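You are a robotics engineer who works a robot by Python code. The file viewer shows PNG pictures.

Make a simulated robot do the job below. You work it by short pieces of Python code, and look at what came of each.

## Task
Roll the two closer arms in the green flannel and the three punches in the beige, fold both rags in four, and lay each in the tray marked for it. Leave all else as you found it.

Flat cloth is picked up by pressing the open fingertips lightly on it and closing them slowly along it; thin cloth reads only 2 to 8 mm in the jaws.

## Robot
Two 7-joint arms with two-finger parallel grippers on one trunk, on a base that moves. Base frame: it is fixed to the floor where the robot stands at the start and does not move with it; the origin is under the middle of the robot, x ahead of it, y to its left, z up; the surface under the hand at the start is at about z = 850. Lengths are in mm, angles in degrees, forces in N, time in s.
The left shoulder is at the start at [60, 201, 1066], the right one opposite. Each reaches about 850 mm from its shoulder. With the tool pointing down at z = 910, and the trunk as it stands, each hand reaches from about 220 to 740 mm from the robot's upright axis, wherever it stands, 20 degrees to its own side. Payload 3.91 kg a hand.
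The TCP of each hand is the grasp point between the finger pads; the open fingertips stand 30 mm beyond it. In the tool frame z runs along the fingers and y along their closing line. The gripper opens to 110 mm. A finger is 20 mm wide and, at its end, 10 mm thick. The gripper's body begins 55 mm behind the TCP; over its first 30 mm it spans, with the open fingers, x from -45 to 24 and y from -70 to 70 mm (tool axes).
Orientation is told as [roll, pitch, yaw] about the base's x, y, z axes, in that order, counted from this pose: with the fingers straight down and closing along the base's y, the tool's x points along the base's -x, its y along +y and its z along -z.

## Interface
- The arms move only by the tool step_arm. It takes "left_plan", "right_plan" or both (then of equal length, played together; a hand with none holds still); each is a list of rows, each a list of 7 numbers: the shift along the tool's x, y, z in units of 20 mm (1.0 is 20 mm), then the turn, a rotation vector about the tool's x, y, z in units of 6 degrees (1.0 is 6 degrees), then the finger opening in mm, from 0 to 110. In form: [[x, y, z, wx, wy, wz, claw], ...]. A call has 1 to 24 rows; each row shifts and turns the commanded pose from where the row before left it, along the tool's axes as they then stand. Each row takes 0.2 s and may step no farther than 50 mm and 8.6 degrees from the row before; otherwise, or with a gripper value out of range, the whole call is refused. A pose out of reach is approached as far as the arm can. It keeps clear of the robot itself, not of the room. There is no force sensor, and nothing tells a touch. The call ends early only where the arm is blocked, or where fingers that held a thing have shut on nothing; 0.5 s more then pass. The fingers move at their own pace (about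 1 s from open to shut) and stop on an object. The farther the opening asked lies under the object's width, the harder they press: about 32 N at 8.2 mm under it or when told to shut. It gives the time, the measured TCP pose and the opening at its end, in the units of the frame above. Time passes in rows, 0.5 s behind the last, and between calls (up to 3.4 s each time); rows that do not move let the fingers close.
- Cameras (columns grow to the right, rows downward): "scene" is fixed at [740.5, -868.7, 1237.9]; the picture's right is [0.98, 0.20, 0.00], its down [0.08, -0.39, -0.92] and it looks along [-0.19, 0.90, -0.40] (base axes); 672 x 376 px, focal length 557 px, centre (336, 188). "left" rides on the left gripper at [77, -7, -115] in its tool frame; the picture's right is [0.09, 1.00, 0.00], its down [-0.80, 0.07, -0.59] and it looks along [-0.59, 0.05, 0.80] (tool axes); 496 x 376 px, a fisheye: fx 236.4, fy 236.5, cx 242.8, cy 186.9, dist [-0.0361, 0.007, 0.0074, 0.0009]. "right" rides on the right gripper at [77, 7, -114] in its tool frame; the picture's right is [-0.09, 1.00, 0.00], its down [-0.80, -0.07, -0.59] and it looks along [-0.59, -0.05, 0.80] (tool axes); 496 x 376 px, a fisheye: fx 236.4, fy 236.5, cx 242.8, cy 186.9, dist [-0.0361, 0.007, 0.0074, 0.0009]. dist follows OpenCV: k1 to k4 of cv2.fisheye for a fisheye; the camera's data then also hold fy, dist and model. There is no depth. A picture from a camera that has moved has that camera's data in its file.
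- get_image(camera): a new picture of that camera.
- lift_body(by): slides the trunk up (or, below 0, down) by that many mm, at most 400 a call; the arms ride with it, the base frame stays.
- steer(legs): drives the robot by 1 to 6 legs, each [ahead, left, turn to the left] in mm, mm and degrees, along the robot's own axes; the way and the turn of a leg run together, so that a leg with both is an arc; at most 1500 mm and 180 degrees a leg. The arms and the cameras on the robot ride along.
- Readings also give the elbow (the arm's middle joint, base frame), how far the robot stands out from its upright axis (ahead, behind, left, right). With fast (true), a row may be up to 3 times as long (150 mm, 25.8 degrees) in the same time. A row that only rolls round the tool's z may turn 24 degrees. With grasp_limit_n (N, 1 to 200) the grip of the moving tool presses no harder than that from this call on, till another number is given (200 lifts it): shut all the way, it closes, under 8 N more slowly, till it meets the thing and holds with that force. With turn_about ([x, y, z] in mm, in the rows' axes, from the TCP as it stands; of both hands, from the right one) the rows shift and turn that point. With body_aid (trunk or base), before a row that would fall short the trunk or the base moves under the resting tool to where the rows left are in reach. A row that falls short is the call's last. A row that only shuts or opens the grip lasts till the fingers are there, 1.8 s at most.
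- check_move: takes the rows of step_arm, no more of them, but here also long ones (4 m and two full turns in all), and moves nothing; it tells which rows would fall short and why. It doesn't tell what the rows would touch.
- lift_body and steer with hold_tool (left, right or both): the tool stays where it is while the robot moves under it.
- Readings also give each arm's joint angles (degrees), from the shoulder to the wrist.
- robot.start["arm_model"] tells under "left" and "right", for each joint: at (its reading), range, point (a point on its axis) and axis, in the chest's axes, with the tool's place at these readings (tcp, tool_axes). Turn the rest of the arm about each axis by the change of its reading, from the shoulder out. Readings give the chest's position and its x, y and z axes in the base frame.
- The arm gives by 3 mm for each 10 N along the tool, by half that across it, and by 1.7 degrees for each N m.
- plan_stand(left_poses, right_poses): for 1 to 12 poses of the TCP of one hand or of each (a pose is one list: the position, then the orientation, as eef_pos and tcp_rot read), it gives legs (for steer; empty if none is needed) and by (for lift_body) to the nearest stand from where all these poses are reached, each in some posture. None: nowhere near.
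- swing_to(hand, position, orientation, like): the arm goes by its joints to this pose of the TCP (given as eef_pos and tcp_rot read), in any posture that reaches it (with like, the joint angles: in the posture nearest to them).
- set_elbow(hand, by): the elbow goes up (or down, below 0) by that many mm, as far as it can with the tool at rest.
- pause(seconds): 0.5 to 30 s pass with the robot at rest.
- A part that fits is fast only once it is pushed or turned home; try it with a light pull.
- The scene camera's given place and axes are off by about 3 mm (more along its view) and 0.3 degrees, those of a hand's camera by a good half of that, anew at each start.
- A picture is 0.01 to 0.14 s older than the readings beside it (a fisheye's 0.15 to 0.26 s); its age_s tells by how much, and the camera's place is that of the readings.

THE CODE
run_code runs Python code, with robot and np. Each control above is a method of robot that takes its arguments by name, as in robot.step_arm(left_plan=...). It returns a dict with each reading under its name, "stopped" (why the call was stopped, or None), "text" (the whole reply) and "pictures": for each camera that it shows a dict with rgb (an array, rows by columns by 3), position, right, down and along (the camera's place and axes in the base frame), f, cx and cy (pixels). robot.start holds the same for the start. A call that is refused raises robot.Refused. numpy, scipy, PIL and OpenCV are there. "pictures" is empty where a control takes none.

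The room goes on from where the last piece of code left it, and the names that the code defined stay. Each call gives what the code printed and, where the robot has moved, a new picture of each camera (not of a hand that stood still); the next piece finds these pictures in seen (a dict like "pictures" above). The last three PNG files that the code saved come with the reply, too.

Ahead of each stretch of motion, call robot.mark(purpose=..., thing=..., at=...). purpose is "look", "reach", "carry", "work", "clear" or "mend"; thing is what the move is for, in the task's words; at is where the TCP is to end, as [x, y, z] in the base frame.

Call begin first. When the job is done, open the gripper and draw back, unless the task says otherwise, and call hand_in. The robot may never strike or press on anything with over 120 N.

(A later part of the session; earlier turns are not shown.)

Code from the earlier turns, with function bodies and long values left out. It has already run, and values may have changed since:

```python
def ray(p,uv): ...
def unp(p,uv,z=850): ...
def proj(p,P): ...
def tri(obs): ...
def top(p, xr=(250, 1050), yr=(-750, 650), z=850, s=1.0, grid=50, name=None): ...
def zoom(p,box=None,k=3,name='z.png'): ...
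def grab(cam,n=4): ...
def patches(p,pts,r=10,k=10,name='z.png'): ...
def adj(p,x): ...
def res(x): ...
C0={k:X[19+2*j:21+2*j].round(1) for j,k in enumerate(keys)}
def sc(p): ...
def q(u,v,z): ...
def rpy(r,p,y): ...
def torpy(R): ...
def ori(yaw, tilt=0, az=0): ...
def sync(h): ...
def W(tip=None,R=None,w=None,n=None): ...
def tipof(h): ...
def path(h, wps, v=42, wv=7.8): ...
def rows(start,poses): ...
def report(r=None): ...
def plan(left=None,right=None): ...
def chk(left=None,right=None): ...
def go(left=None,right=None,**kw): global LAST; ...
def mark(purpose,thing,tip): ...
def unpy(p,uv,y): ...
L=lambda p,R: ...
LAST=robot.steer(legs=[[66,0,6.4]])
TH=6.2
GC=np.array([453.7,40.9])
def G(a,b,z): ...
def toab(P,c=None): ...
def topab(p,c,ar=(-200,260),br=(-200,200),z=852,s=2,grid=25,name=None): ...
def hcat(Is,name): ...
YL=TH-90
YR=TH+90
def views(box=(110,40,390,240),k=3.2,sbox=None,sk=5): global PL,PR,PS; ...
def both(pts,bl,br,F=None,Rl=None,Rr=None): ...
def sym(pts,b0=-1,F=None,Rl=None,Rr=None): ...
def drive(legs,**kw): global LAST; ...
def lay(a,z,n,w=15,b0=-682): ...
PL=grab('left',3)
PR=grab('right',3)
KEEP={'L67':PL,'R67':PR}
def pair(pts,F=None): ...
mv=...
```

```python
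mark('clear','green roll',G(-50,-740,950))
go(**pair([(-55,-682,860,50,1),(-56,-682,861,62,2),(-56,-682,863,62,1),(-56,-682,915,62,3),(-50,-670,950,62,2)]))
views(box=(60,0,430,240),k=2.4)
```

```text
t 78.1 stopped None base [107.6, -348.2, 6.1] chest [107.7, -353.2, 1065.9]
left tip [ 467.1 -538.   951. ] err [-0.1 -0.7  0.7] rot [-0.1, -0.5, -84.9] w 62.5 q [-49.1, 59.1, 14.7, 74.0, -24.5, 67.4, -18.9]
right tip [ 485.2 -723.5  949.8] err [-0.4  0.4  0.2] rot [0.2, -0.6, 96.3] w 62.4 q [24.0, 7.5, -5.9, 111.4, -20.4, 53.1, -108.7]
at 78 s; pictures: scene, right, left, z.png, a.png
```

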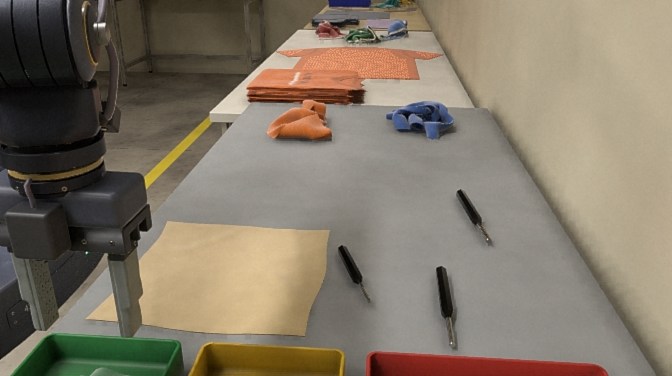

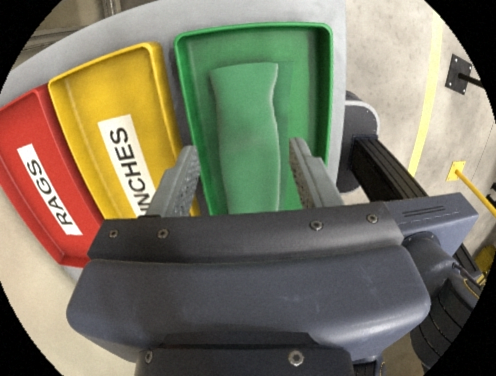

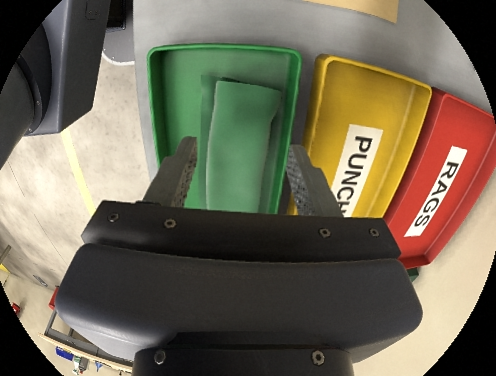

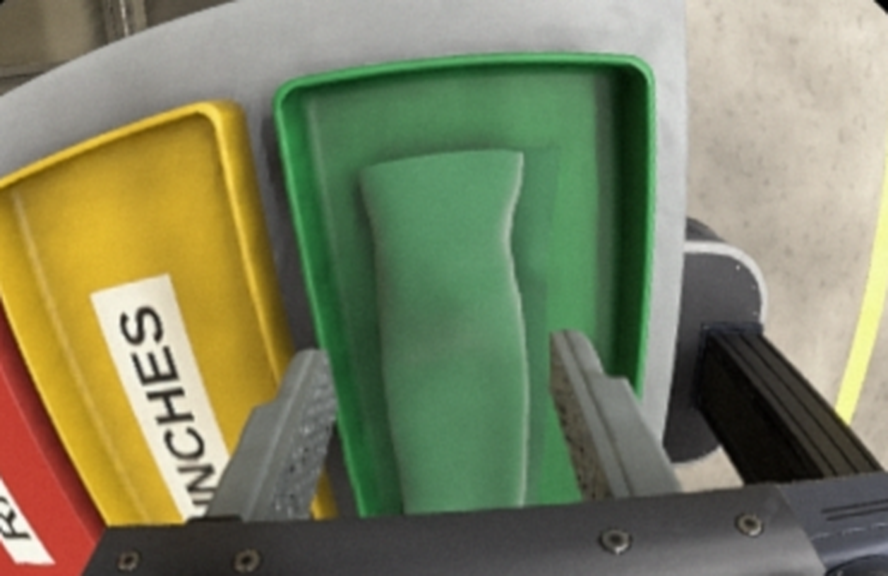

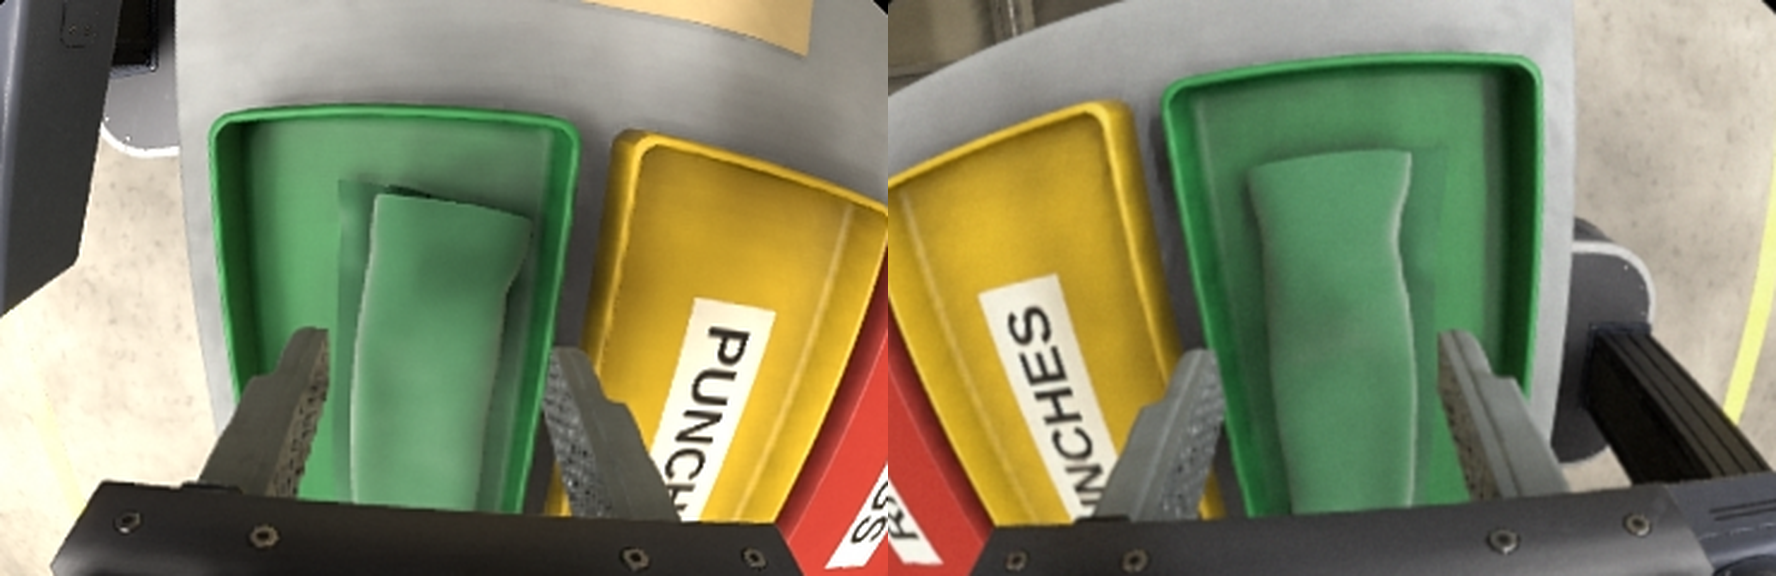

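```python
sync('left');sync('right'); KEEP['L78']=PL;KEEP['R78']=PR
RL=ori(-76.9,7,TH);RR=ori(97,4,TH)
mv=dict(left=[W(G(130,-330,955),None,50,8),W(G(320,-108,897),RL,38,9)],right=[W(G(100,-560,955),None,50,8),W(G(264,-356,897),RR,38,9)])
chk(left=mv['left']+[W(G(326,-108,853.5))],right=mv['right']+[W(G(267,-356,853))])
```

```text
19 rows: every row is in reach
at 78 s; pictures: scene
```

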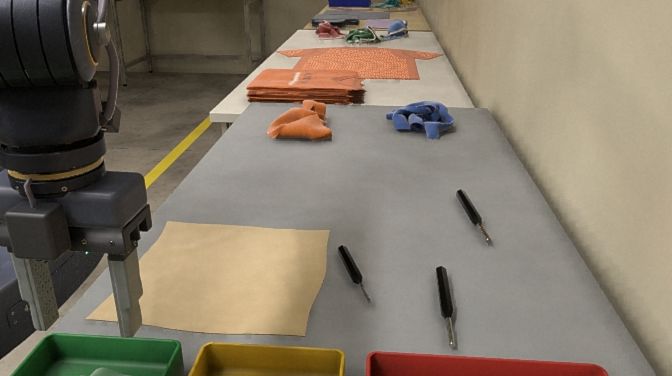

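```python
mark('reach','punches',G(264,-356,897))
go(**mv)
PL=grab('left',3);PR=grab('right',3)
hcat([topab(PL,GC,(270,390),(-230,-20),z=858,s=4,grid=10),topab(PR,GC,(210,330),(-480,-270),z=858,s=4,grid=10)],'c.png')
```

```text
t 82.6 stopped None base [107.6, -348.2, 6.1] chest [109.3, -350.8, 1065.9]
left tip [783.4 -31.1 899.9] err [-0.   0.8  2.9] rot [7.0, -0.7, -76.9] w 39.5 q [3.8, 66.2, 7.6, 34.5, -28.2, 73.2, -78.7]
right tip [ 756.5 -286.5  895.6] err [ 1.8 -2.  -1.4] rot [-3.9, 0.4, 97.0] w 39.4 q [-18.3, 71.3, 5.0, 40.2, -26.5, 73.6, -62.9]
at 83 s; pictures: scene, right, left, c.png
```

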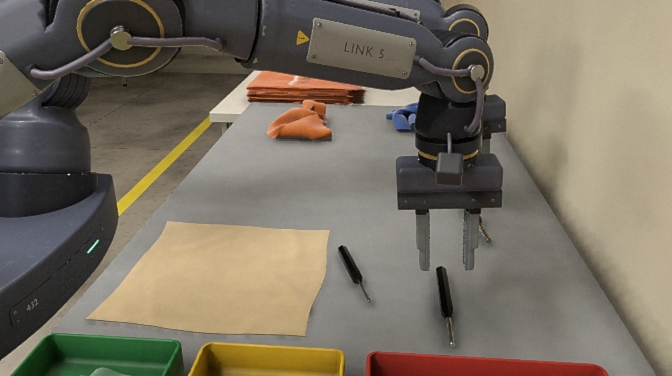

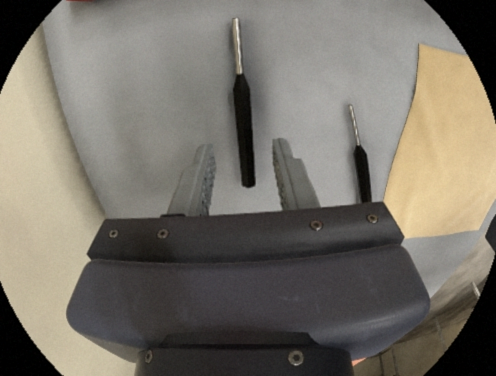

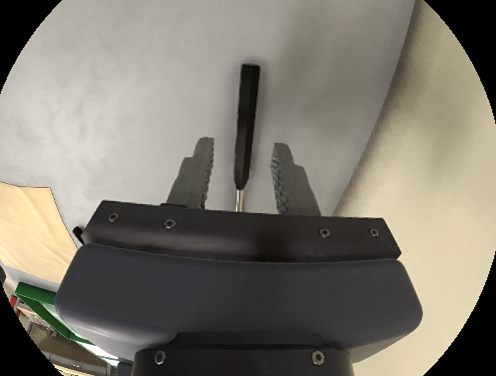

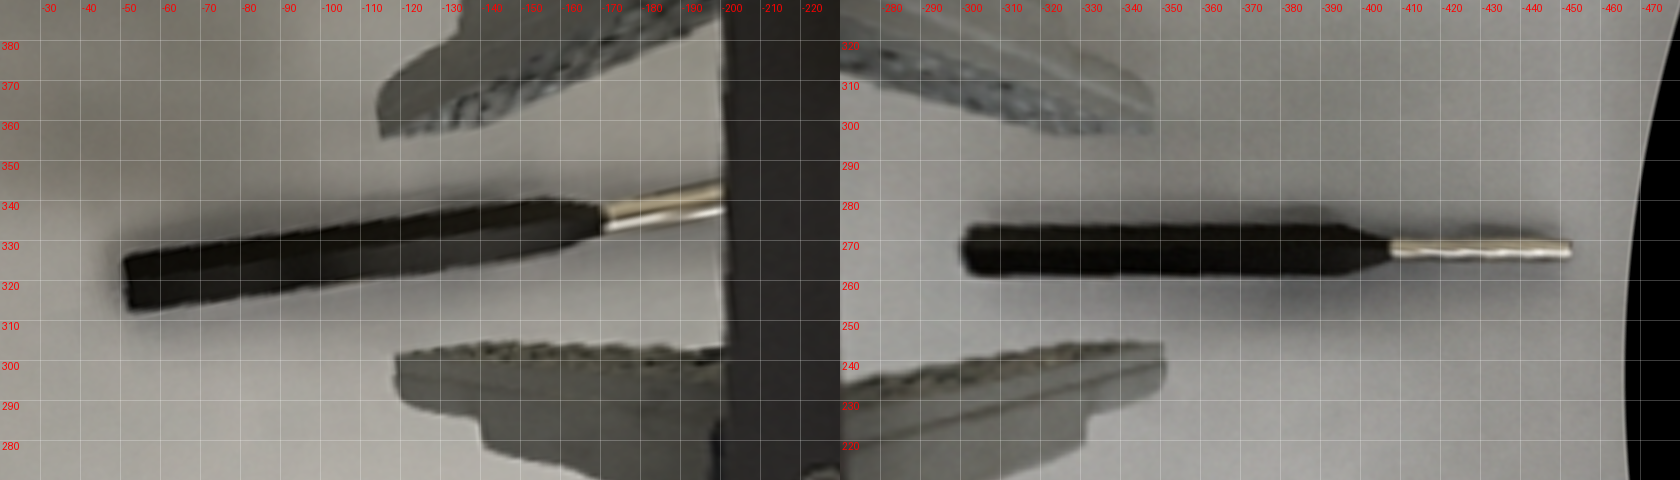

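```python
sync('left');sync('right')
RL=ori(TH+7.6-90,4,TH);RR=ori(TH+90.2,2,TH)
mv=dict(left=[W(G(326,-112,866),RL,28,3),W(G(327.1,-112,852.5),None,28,2)],right=[W(G(267,-356,866),RR,28,3),W(G(267.6,-356,852.2),None,28,2)])
r=chk(**mv)
if 'every row' in r['text']:
    mark('reach','punches',G(267.6,-356,852.2))
    go(**mv); go(left=[W(w=0,n=1)],right=[W(w=0,n=1)])
    views(box=(140,20,350,230),k=3)
```

```text
5 rows: every row is in reach
t 84.1 stopped None base [107.6, -348.2, 6.1] chest [109.3, -350.8, 1065.9]
left tip [791.3 -35.2 852.6] err [ 0.4 -0.1  0.1] rot [4.1, -0.5, -76.3] w 28.4 q [4.0, 75.8, 7.3, 23.2, -27.7, 77.1, -80.4]
right tip [ 758.3 -284.   852. ] err [ 0.1  0.1 -0.2] rot [-2.1, 0.1, 96.0] w 28.1 q [-16.9, 76.8, 5.0, 36.6, -25.9, 72.8, -62.9]
t 84.8 stopped None base [107.6, -348.2, 6.1] chest [109.1, -350.9, 1065.9]
left tip [790.5 -35.2 852.3] err [-0.4 -0.1 -0.2] rot [3.9, -0.5, -76.3] w 15.1 q [4.0, 75.9, 7.3, 23.1, -27.7, 77.3, -80.4]
right tip [ 757.6 -283.7  851.8] err [-0.6  0.4 -0.4] rot [-2.0, 0.2, 96.0] w 14.0 q [-17.0, 76.9, 4.9, 36.6, -25.9, 72.9, -62.8]
at 85 s; pictures: scene, right, left, z.png, a.png
```

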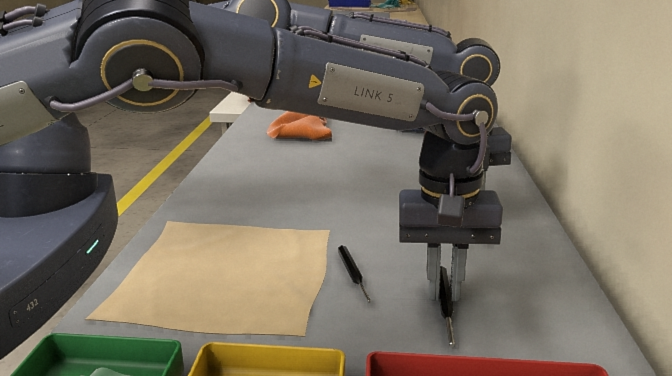

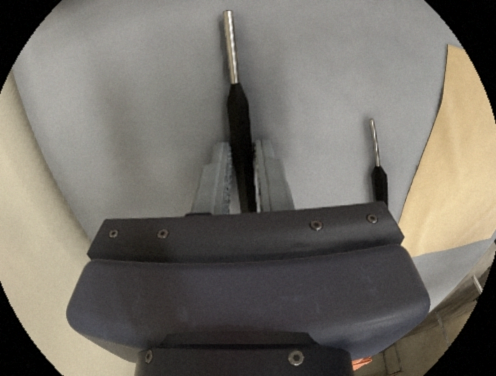

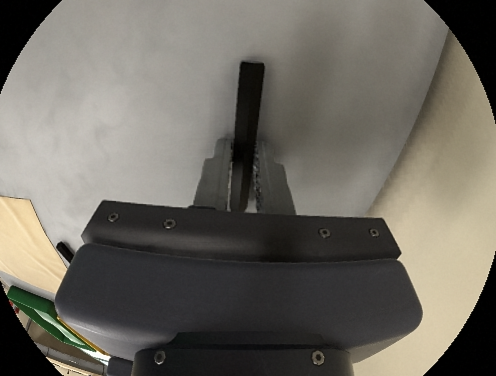

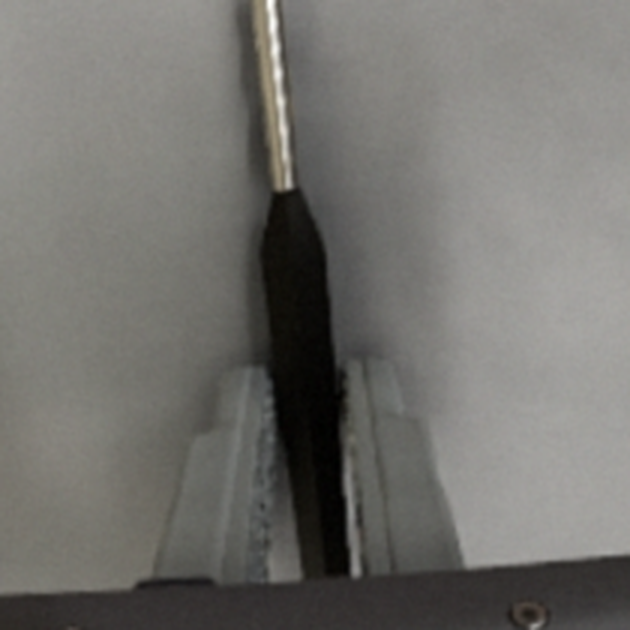

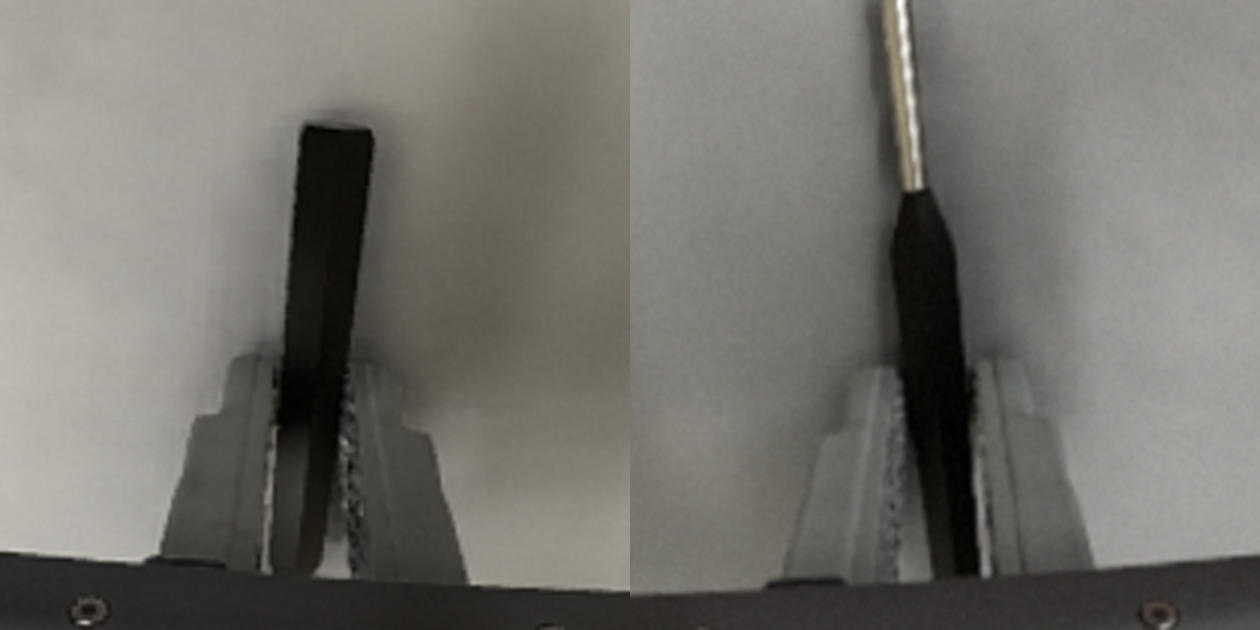

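```python
mark('carry','punches',G(12,-308,854))
go(left=[W(G(312,-113,885),None,0,3),W(G(80,-140,900),ori(YL),0,9)],
   right=[W(G(254,-354,888),None,0,3),W(G(30,-310,888),ori(YR),0,7),W(G(12,-308,868),None,0,2),W(G(12,-308,853.8),None,0,2)])
go(right=[W(w=22,n=1)])
sync('left')
mark('carry','punches',G(38.5,-305,854))
go(right=[W(G(14,-314,888),None,22,2),W(G(85,-462,925),None,26,6)],
   left=[W(n=4),W(G(42,-296,890),None,0,6),W(G(38.5,-305,872),None,0,2)])
PL=grab('left',3);PR=grab('right',3)
hcat([topab(PL,GC,(-30,190),(-400,-190),z=858,s=3.5,grid=10),topab(PR,GC,(-30,190),(-470,-260),z=858,s=3.5,grid=10)],'c.png')
```

```text
t 88.0 stopped None base [107.6, -348.2, 6.1] chest [108.3, -350.6, 1065.9]
left tip [547.6 -89.8 898.9] err [-0.7 -0.1 -1.1] rot [0.0, -0.1, -84.0] w 15.0 q [3.0, 32.5, 6.5, 101.7, -30.8, 51.1, -67.0]
right tip [ 498.2 -263.   853. ] err [-0.7  1.1 -0.8] rot [0.0, 0.1, 95.9] w 14.0 q [-33.0, 51.5, 3.3, 99.9, -27.7, 44.1, -31.8]
t 88.7 stopped None base [107.6, -348.2, 6.1] chest [108.2, -350.6, 1065.9]
left tip [547.7 -89.6 898.9] err [-0.7  0.  -1.1] rot [0.0, 0.0, -84.0] w 15.0 q [3.0, 32.5, 6.5, 101.7, -30.8, 51.1, -66.9]
right tip [ 498.5 -263.2  853.5] err [-0.4  0.8 -0.3] rot [0.1, 0.1, 95.9] w 22.0 q [-33.0, 51.4, 3.3, 99.8, -27.7, 44.2, -31.9]
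t 92.1 stopped None base [107.6, -348.2, 6.1] chest [108.4, -351.6, 1065.7]
left tip [ 526.3 -258.3  871.4] err [ 1.4 -0.1 -0.6] rot [0.0, 0.0, -84.0] w 15.0 q [-17.1, 43.0, 8.3, 104.5, -34.1, 46.6, -39.8]
right tip [ 587.9 -409.5  923.8] err [-0.2 -0.3 -1.2] rot [0.1, 0.0, 95.9] w 25.0 q [-13.5, 36.6, 3.7, 97.0, -26.4, 55.4, -56.3]
at 92 s; pictures: scene, right, left, c.png
```

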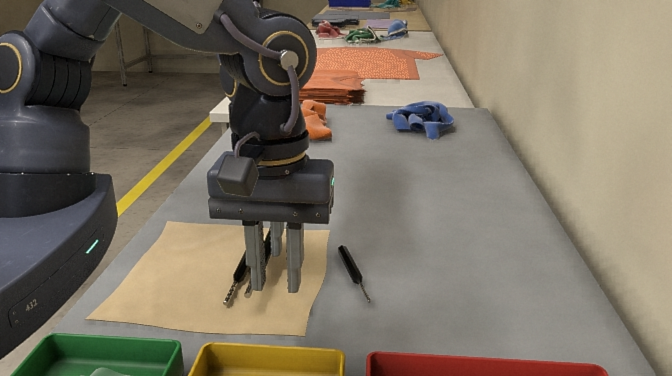

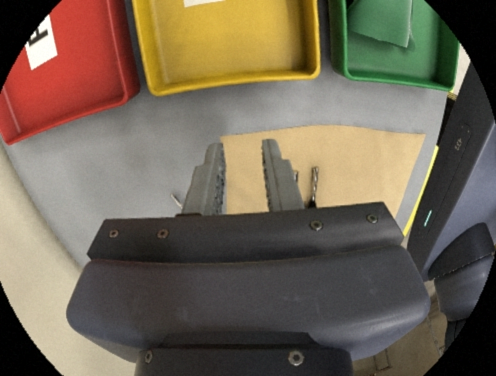

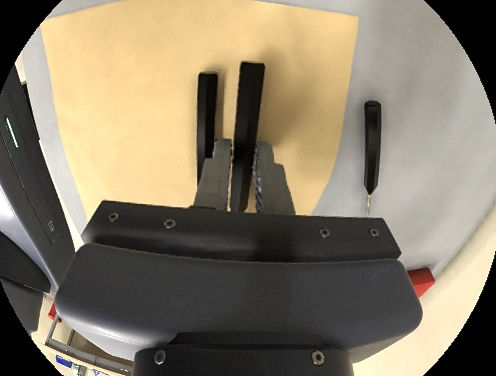

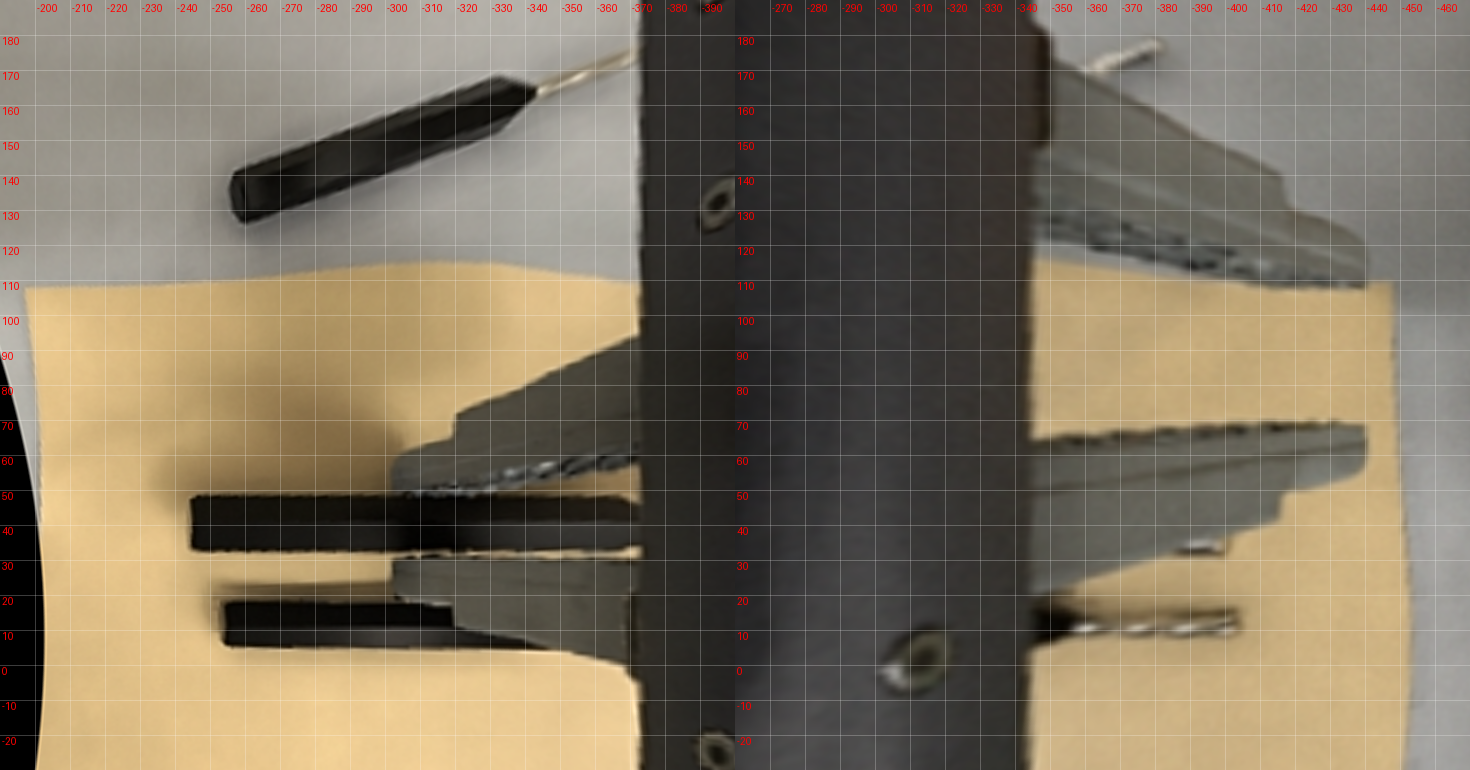

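```python
sync('left')
mark('carry','punches',G(38.3,-305,853.8))
go(left=[W(G(38.3,-305,853.8),None,0,3)])
go(left=[W(w=19,n=1)])
mark('reach','small punch',G(149,-300.5,851.5))
go(left=[W(G(39,-305,884),None,19,2),W(G(140,-301,884),ori(TH+18.9-90),28,4),W(G(149,-300.5,866),None,28,2),W(G(149,-300.5,851.5),None,28,2)])
go(left=[W(w=0,n=1)])
views(box=(100,20,390,230),k=3)
```

```text
t 93.2 stopped None base [107.6, -348.2, 6.1] chest [108.4, -351.6, 1065.7]
left tip [ 524.3 -258.1  853.7] err [-0.4  0.1 -0.1] rot [0.0, 0.0, -84.0] w 15.0 q [-17.2, 45.0, 7.3, 105.2, -35.4, 43.9, -38.7]
right tip [ 587.8 -409.4  923.8] err [-0.3 -0.2 -1.2] rot [0.1, 0.0, 95.9] w 25.0 q [-13.5, 36.6, 3.7, 97.0, -26.4, 55.4, -56.3]
t 93.9 stopped None base [107.6, -348.2, 6.1] chest [108.3, -351.6, 1065.7]
left tip [ 524.4 -258.3  854.1] err [-0.3 -0.1  0.3] rot [-0.1, 0.0, -84.0] w 19.0 q [-17.1, 45.0, 7.3, 105.1, -35.3, 44.0, -38.8]
right tip [ 587.8 -409.5  923.8] err [-0.3 -0.3 -1.2] rot [0.1, 0.0, 95.9] w 25.0 q [-13.5, 36.6, 3.7, 97.0, -26.4, 55.4, -56.3]
t 96.4 stopped None base [107.6, -348.2, 6.1] chest [108.6, -351.7, 1065.7]
left tip [ 633.9 -240.5  851.3] err [-0.4  1.3 -0.2] rot [0.0, 0.1, -64.5] w 29.0 q [-14.3, 55.4, 4.5, 80.3, -28.7, 54.3, -34.6]
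right tip [ 587.8 -409.5  923.8] err [-0.3 -0.3 -1.2] rot [0.1, 0.0, 95.9] w 25.0 q [-13.5, 36.6, 3.7, 97.0, -26.4, 55.4, -56.3]
t 97.1 stopped None base [107.6, -348.2, 6.1] chest [108.6, -351.6, 1065.7]
left tip [ 633.9 -240.5  851.5] err [-0.4  1.2  0. ] rot [-0.1, 0.2, -64.5] w 12.9 q [-14.4, 55.4, 4.5, 80.2, -28.7, 54.4, -34.6]
right tip [ 587.8 -409.4  923.8] err [-0.3 -0.2 -1.2] rot [0.1, 0.0, 95.9] w 25.0 q [-13.5, 36.6, 3.7, 97.0, -26.4, 55.4, -56.3]
at 97 s; pictures: scene, left, z.png, a.png
```

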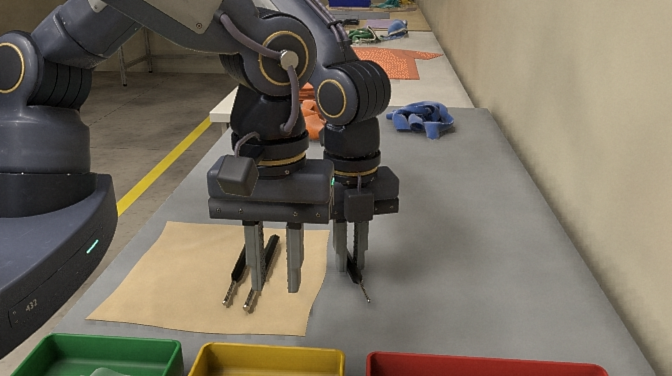

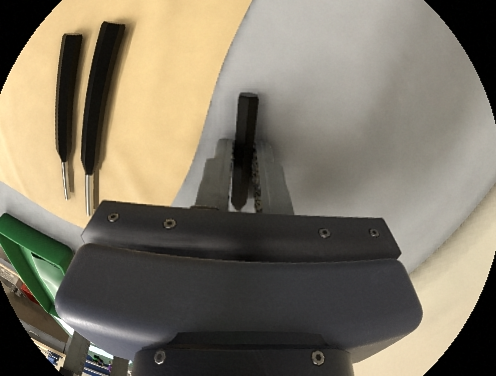

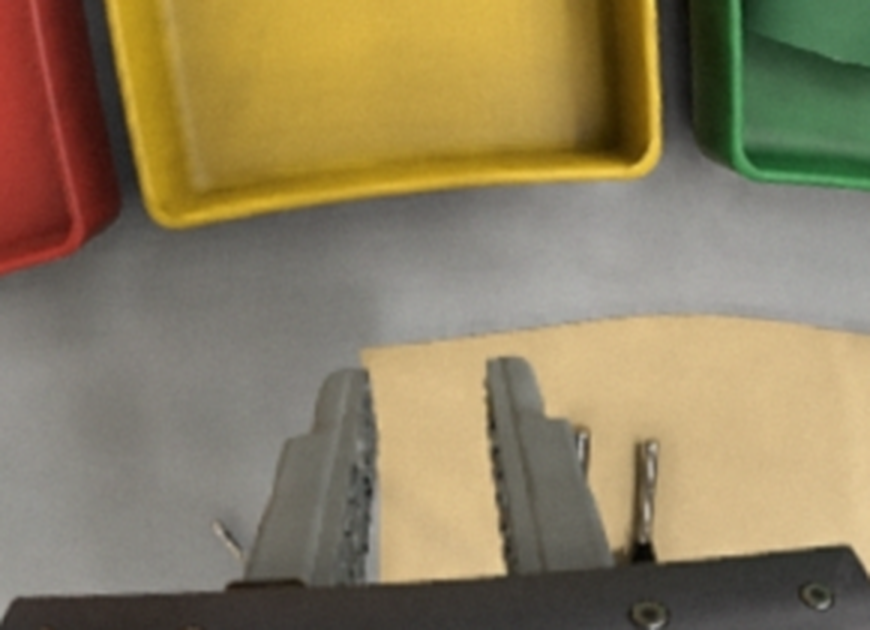

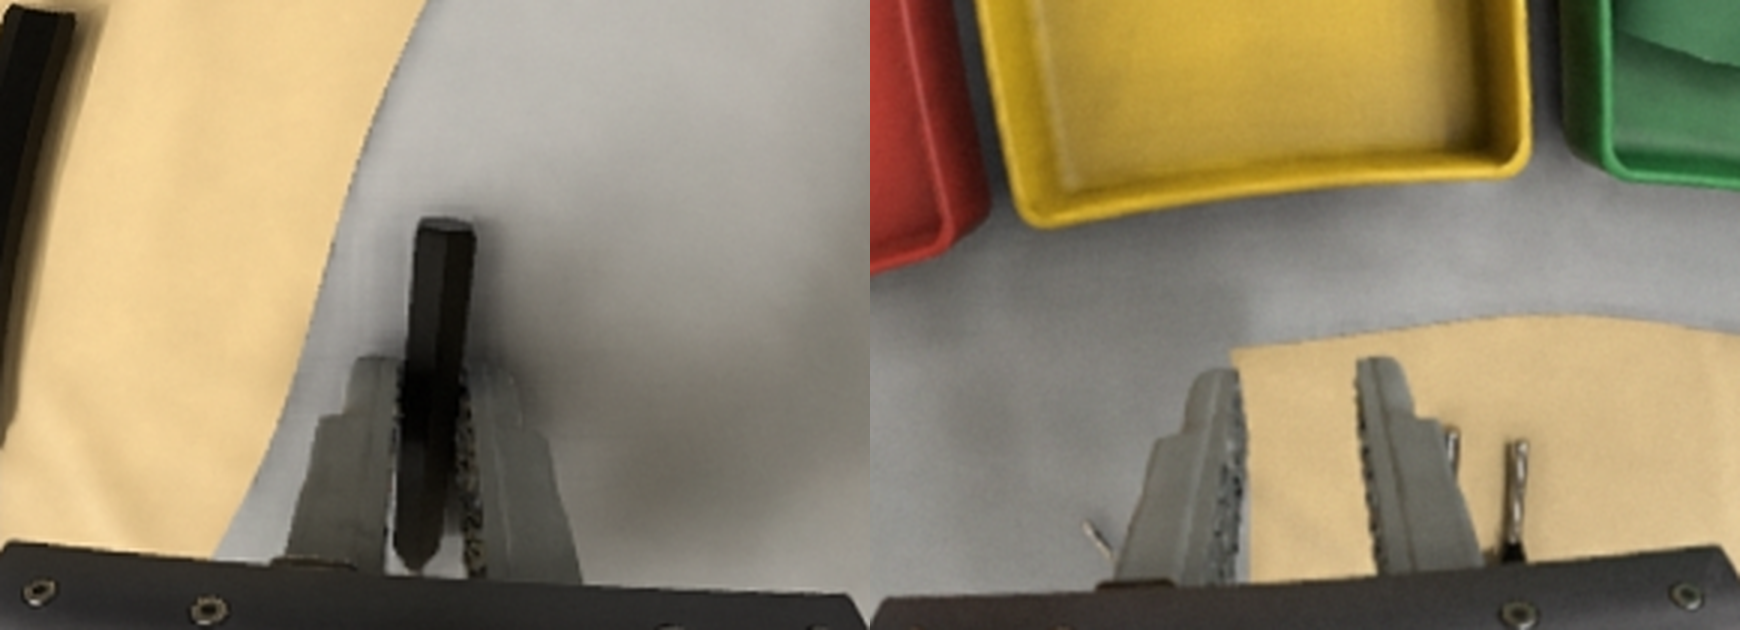

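```python
for uv in[(72,35),(65,158),(66.5,198),(114,23),(89,170)]: print(toab(unp(PL,uv,859)).round(1))
sync('left')
mark('carry','small punch',G(25,-309,867))
go(left=[W(G(138,-301,886),None,0,3),W(G(32,-308,886),ori(YL),0,4),W(G(25,-309,871),None,0,2)])
PL=grab('left',3)
hcat([topab(PL,GC,(-20,70),(-400,-230),z=860,s=6,grid=10)],'c.png')
```

```text
[   6.9 -255.8]
[  11.5 -355.3]
[   9.9 -403.3]
[  38.5 -242.8]
[  38.  -357.4]
t 99.3 stopped None base [107.6, -348.2, 6.1] chest [108.3, -351.7, 1065.7]
left tip [ 511.3 -263.5  870.6] err [-0.6  0.1 -0.4] rot [0.2, 0.1, -84.0] w 12.8 q [-18.9, 42.0, 7.8, 107.5, -34.4, 44.9, -37.5]
right tip [ 587.9 -409.4  923.8] err [-0.2 -0.2 -1.2] rot [0.1, 0.0, 95.9] w 25.0 q [-13.5, 36.6, 3.7, 96.9, -26.4, 55.4, -56.3]
at 99 s; pictures: scene, left, c.png
```

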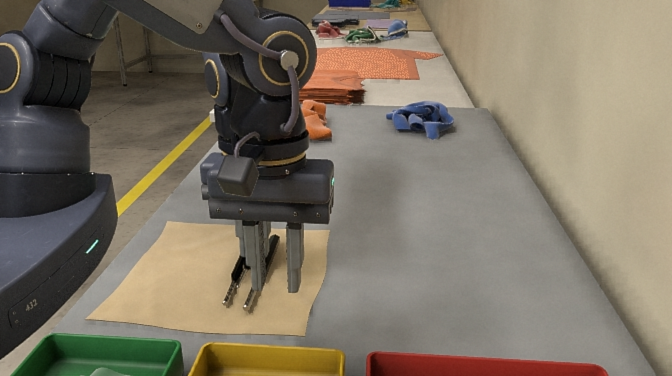

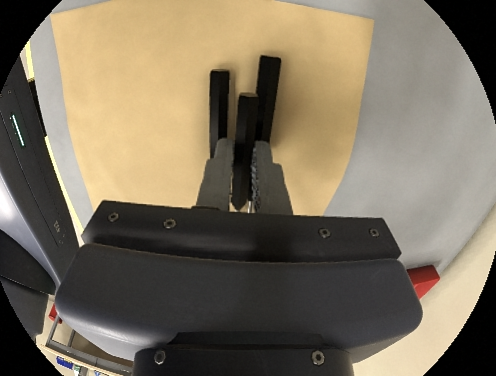

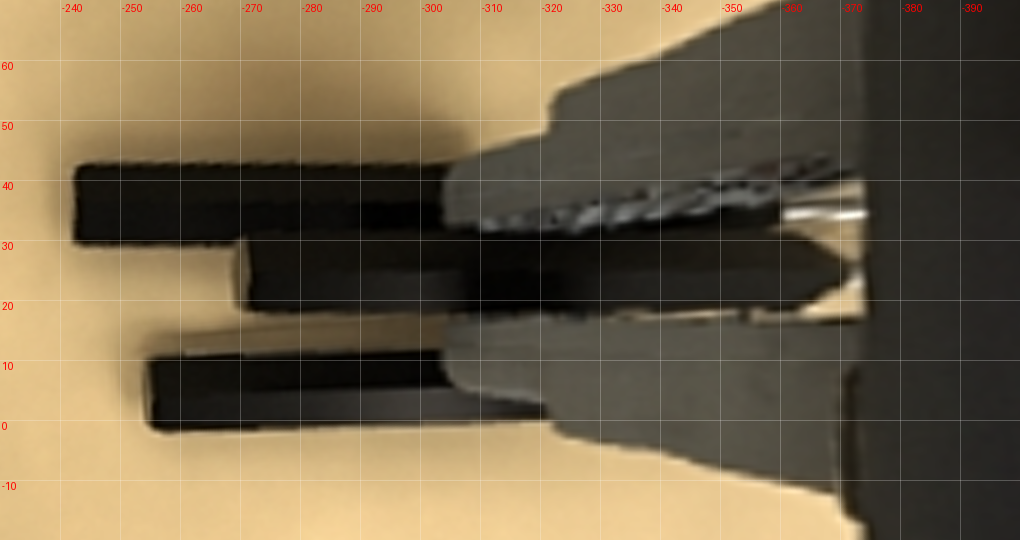

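```python
sync('left')
go(left=[W(G(21.3,-309,867.3),None,0,2),W(w=19,n=1)])
sync('left');sync('right')
mark('reach','beige flannel',G(89,-404,849.5))
go(left=[W(G(23,-306,888),None,22,2),W(G(85,-238,882),ori(YL),26,4),W(G(89,-234,857),None,26,2),W(G(89,-234,849.5),None,26,2)],
   right=[W(n=3),W(G(89,-408,882),ori(YR),26,3),W(G(89,-405,857),None,26,2),W(G(89,-405,849.5),None,26,2)])
views(box=(90,40,400,240),k=2.8,sbox=(180,190,380,340),sk=5)
```

```text
t 100.4 stopped None base [107.6, -348.2, 6.1] chest [108.3, -351.7, 1065.7]
left tip [ 508.8 -263.7  867.5] err [0.6 0.3 0.2] rot [0.2, 0.1, -83.9] w 18.8 q [-19.0, 42.2, 7.6, 108.0, -34.6, 44.3, -37.1]
right tip [ 587.8 -409.5  923.8] err [-0.3 -0.3 -1.2] rot [0.1, 0.0, 95.9] w 25.0 q [-13.5, 36.6, 3.7, 96.9, -26.4, 55.4, -56.3]
t 103.1 stopped None base [107.6, -348.2, 6.1] chest [107.8, -351.4, 1065.8]
left tip [ 568.5 -182.4  851.8] err [ 1.  -0.3  2.3] rot [0.3, -0.1, -84.0] w 23.0 q [-6.8, 44.5, 6.6, 98.8, -34.6, 46.3, -52.3]
right tip [ 585.6 -351.8  851.6] err [-0.4  0.3  2.1] rot [-0.1, 0.0, 96.2] w 24.9 q [-18.0, 49.3, 2.4, 94.6, -28.9, 46.8, -48.5]
at 103 s; pictures: scene, right, left, z.png, a.png, b.png
```

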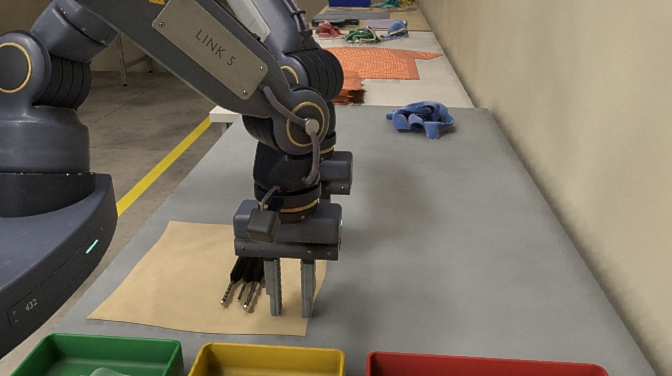

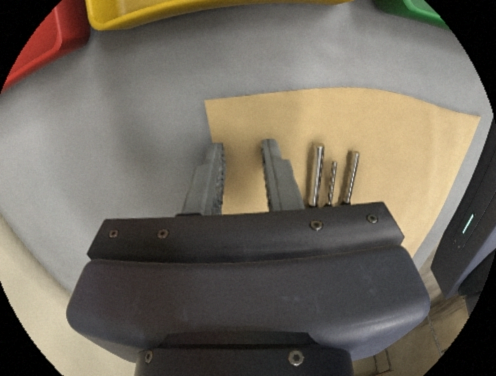

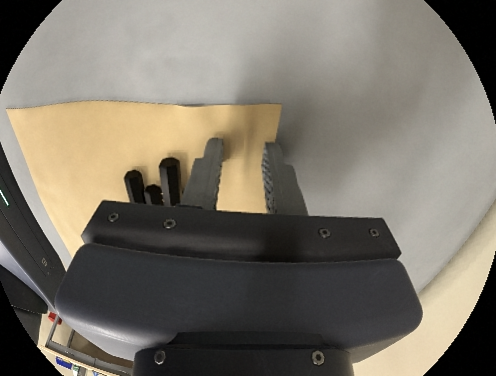

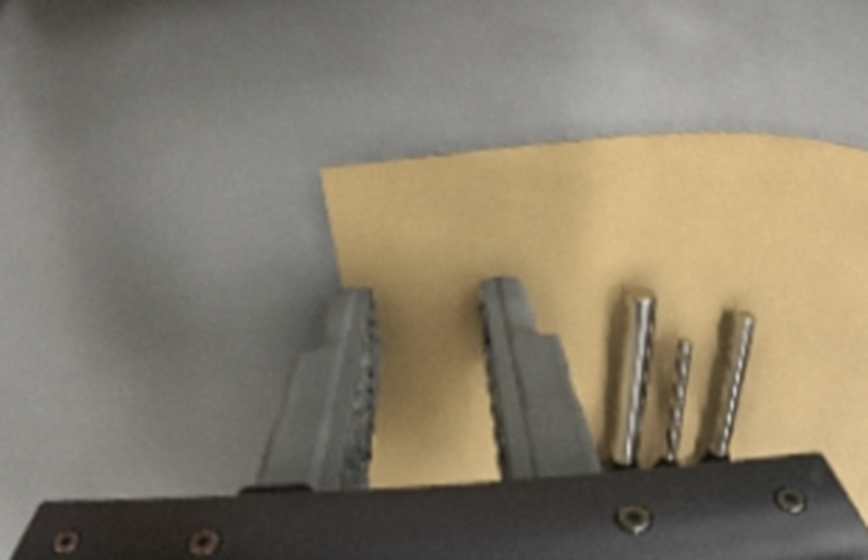

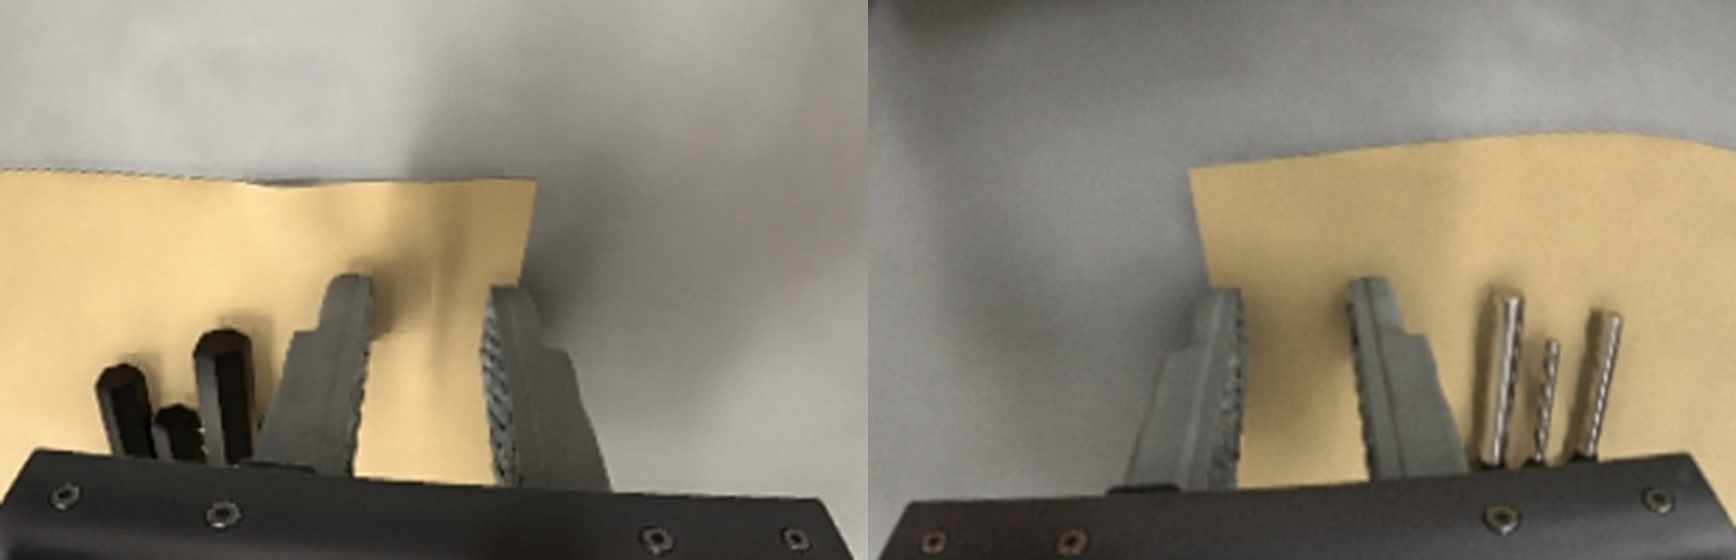

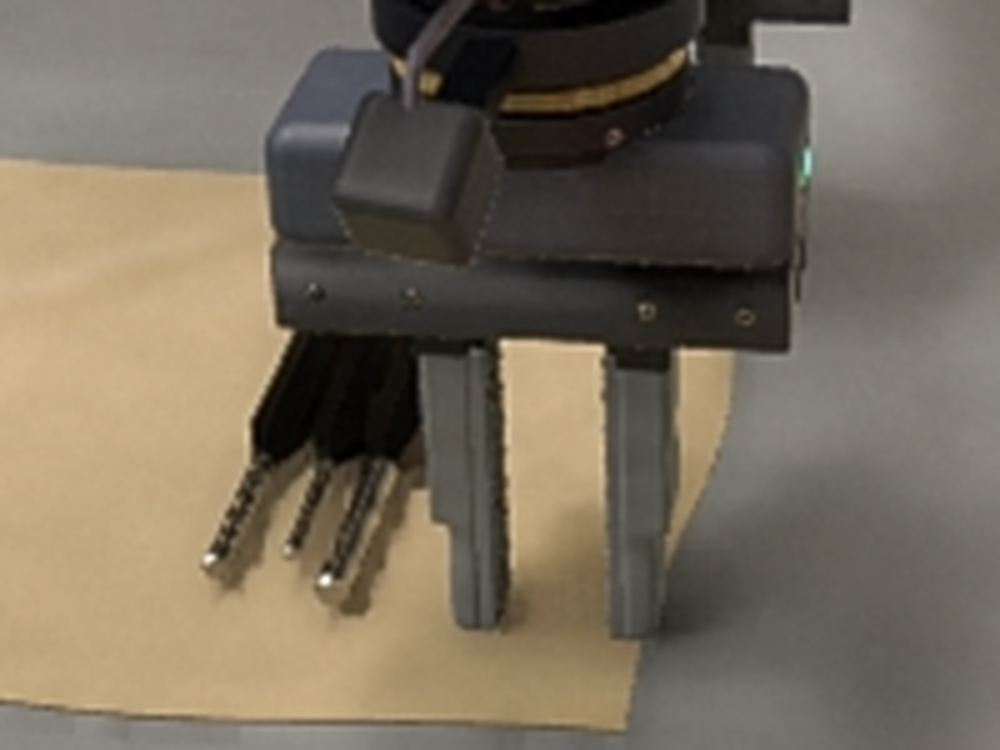

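```python
mark('work','beige flannel',G(25,-405,871))
go(**sym([(89,85.5,849.5,19,1),(82,85.5,849.5,0,4),(80,85.5,849.5,0,1)],b0=-319.5))
if min(LAST['left_width'],LAST['right_width'])>0.8 and max(LAST['left_width'],LAST['right_width'])<4:
    go(**sym([(75,85.5,866,0,2),(58,85.5,881,0,3),(38,85.5,880,0,2),(24,85.5,870,0,3)],b0=-319.5))
views(box=(90,40,400,240),k=2.8,sbox=(160,190,360,340),sk=5)
```

```text
t 105.2 stopped None base [107.6, -348.2, 6.1] chest [108.0, -351.3, 1065.7]
left tip [ 560.4 -183.6  851.8] err [ 1.9 -0.5  2.3] rot [0.2, 0.0, -83.9] w 3.5 q [-7.2, 43.7, 6.4, 100.6, -34.8, 45.5, -51.4]
right tip [ 577.  -351.6  851.6] err [0.  1.5 2.1] rot [-0.2, -0.1, 96.2] w 2.5 q [-18.6, 48.4, 2.2, 96.6, -29.2, 45.7, -47.5]
t 107.7 stopped None base [107.6, -348.2, 6.1] chest [108.1, -351.3, 1065.7]
left tip [ 502.5 -189.   869.9] err [-0.3  0.1 -0.1] rot [0.0, 0.0, -84.0] w 1.8 q [-9.5, 35.8, 6.4, 112.6, -35.4, 42.7, -46.7]
right tip [ 520.8 -358.5  870.5] err [-0.5  0.6  0.5] rot [0.0, -0.1, 96.2] w 2.4 q [-22.1, 41.1, 2.2, 108.1, -29.6, 43.1, -42.2]
at 108 s; pictures: scene, right, left, z.png, a.png, b.png
```

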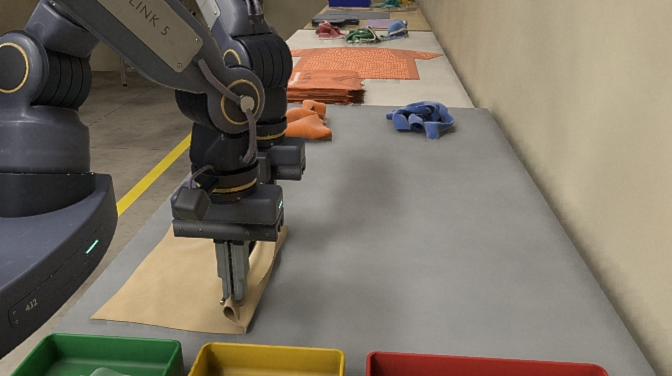

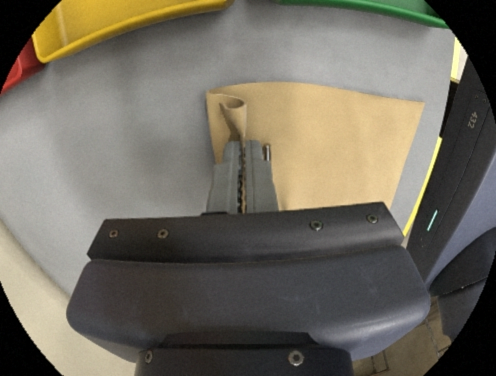

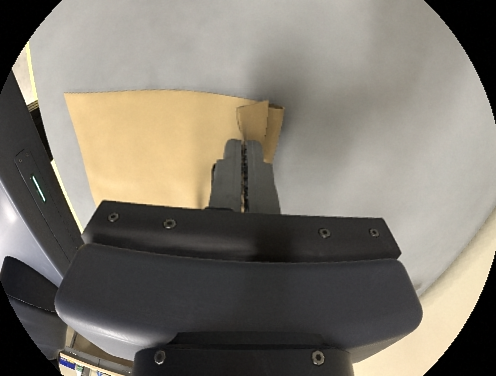

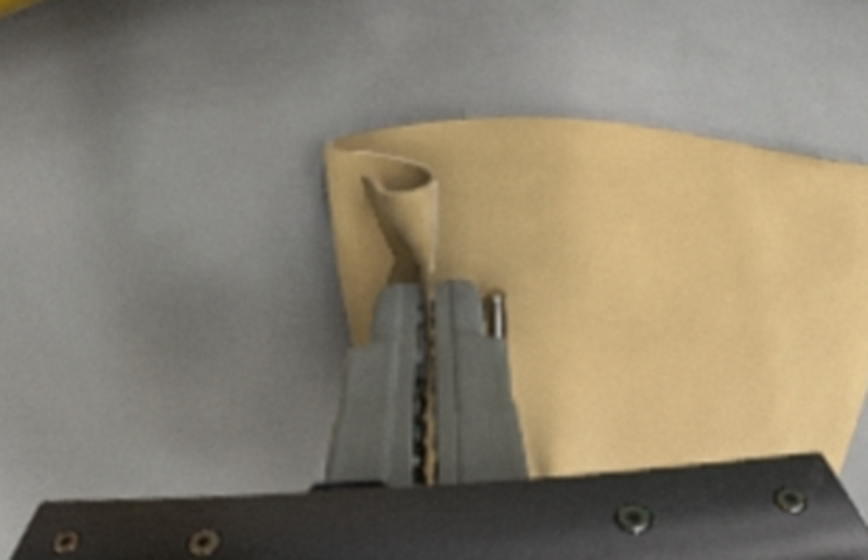

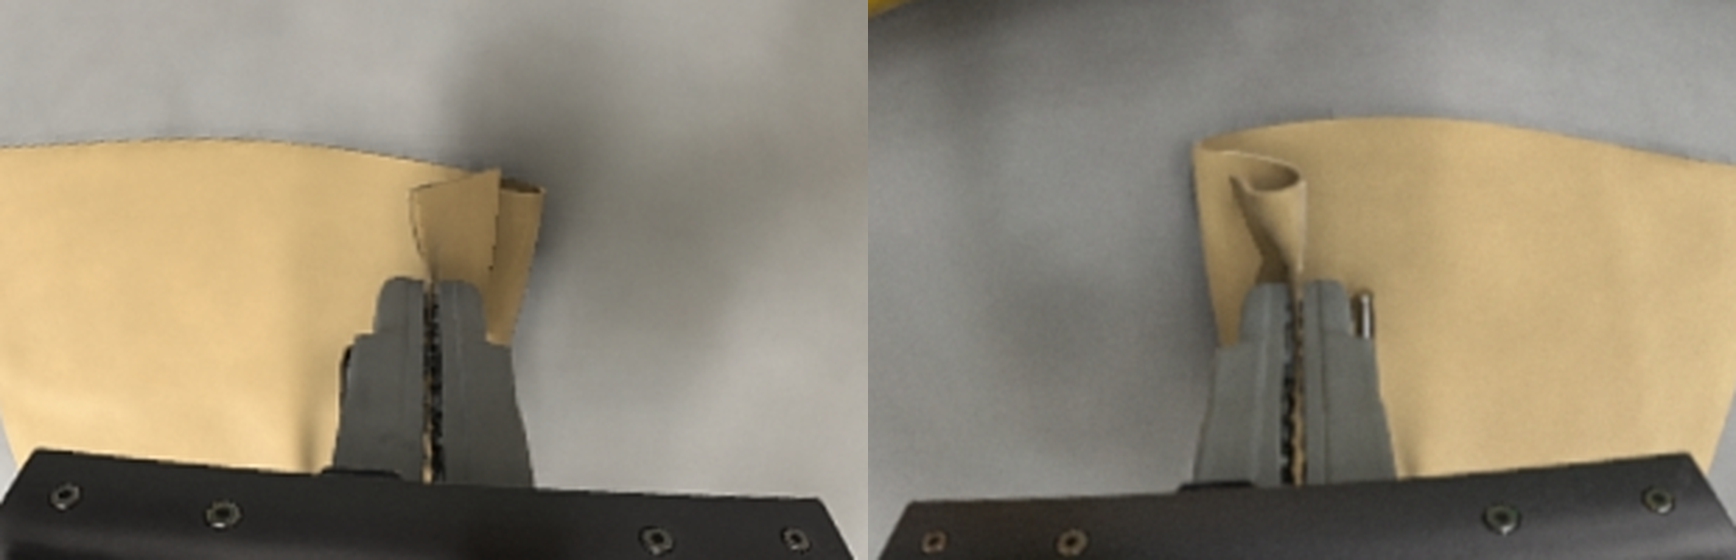

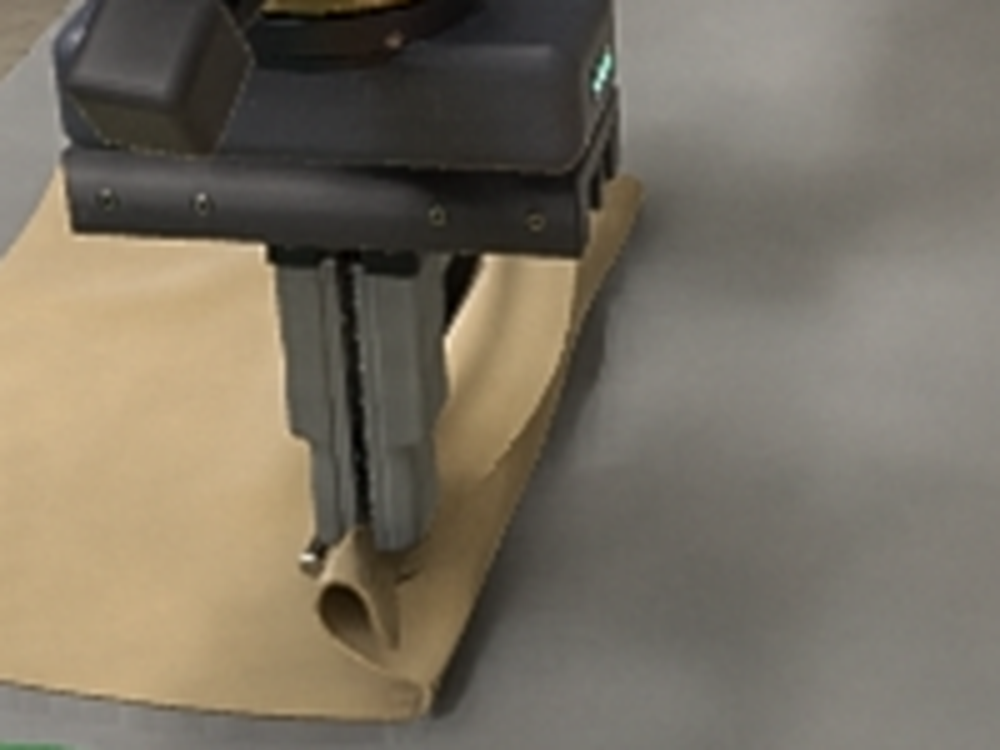

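```python
mark('work','beige flannel',G(-44,-395,865))
go(**sym([(20,85.5,869.5,0,1),(21,85.5,869.5,56,3),(21,82,869.5,56,1),(-5,72,869.5,56,3),(-34,72,869,56,3),(-46,76,864,56,2)],b0=-319.5))
views(box=(90,40,400,240),k=2.8,sbox=(140,190,340,340),sk=5)
```

```text
t 112.1 stopped None base [107.6, -348.2, 6.1] chest [107.8, -351.3, 1065.7]
left tip [ 434.5 -206.1  863.8] err [ 0.3  0.  -0.2] rot [-0.1, 0.0, -83.9] w 55.8 q [-15.1, 31.7, 4.8, 125.7, -38.3, 36.0, -36.8]
right tip [ 450.5 -355.6  863.9] err [-0.2  1.7 -0.1] rot [0.2, -0.1, 96.2] w 56.4 q [-29.0, 38.0, 1.2, 120.1, -31.2, 36.4, -32.3]
at 112 s; pictures: scene, right, left, z.png, a.png, b.png
```

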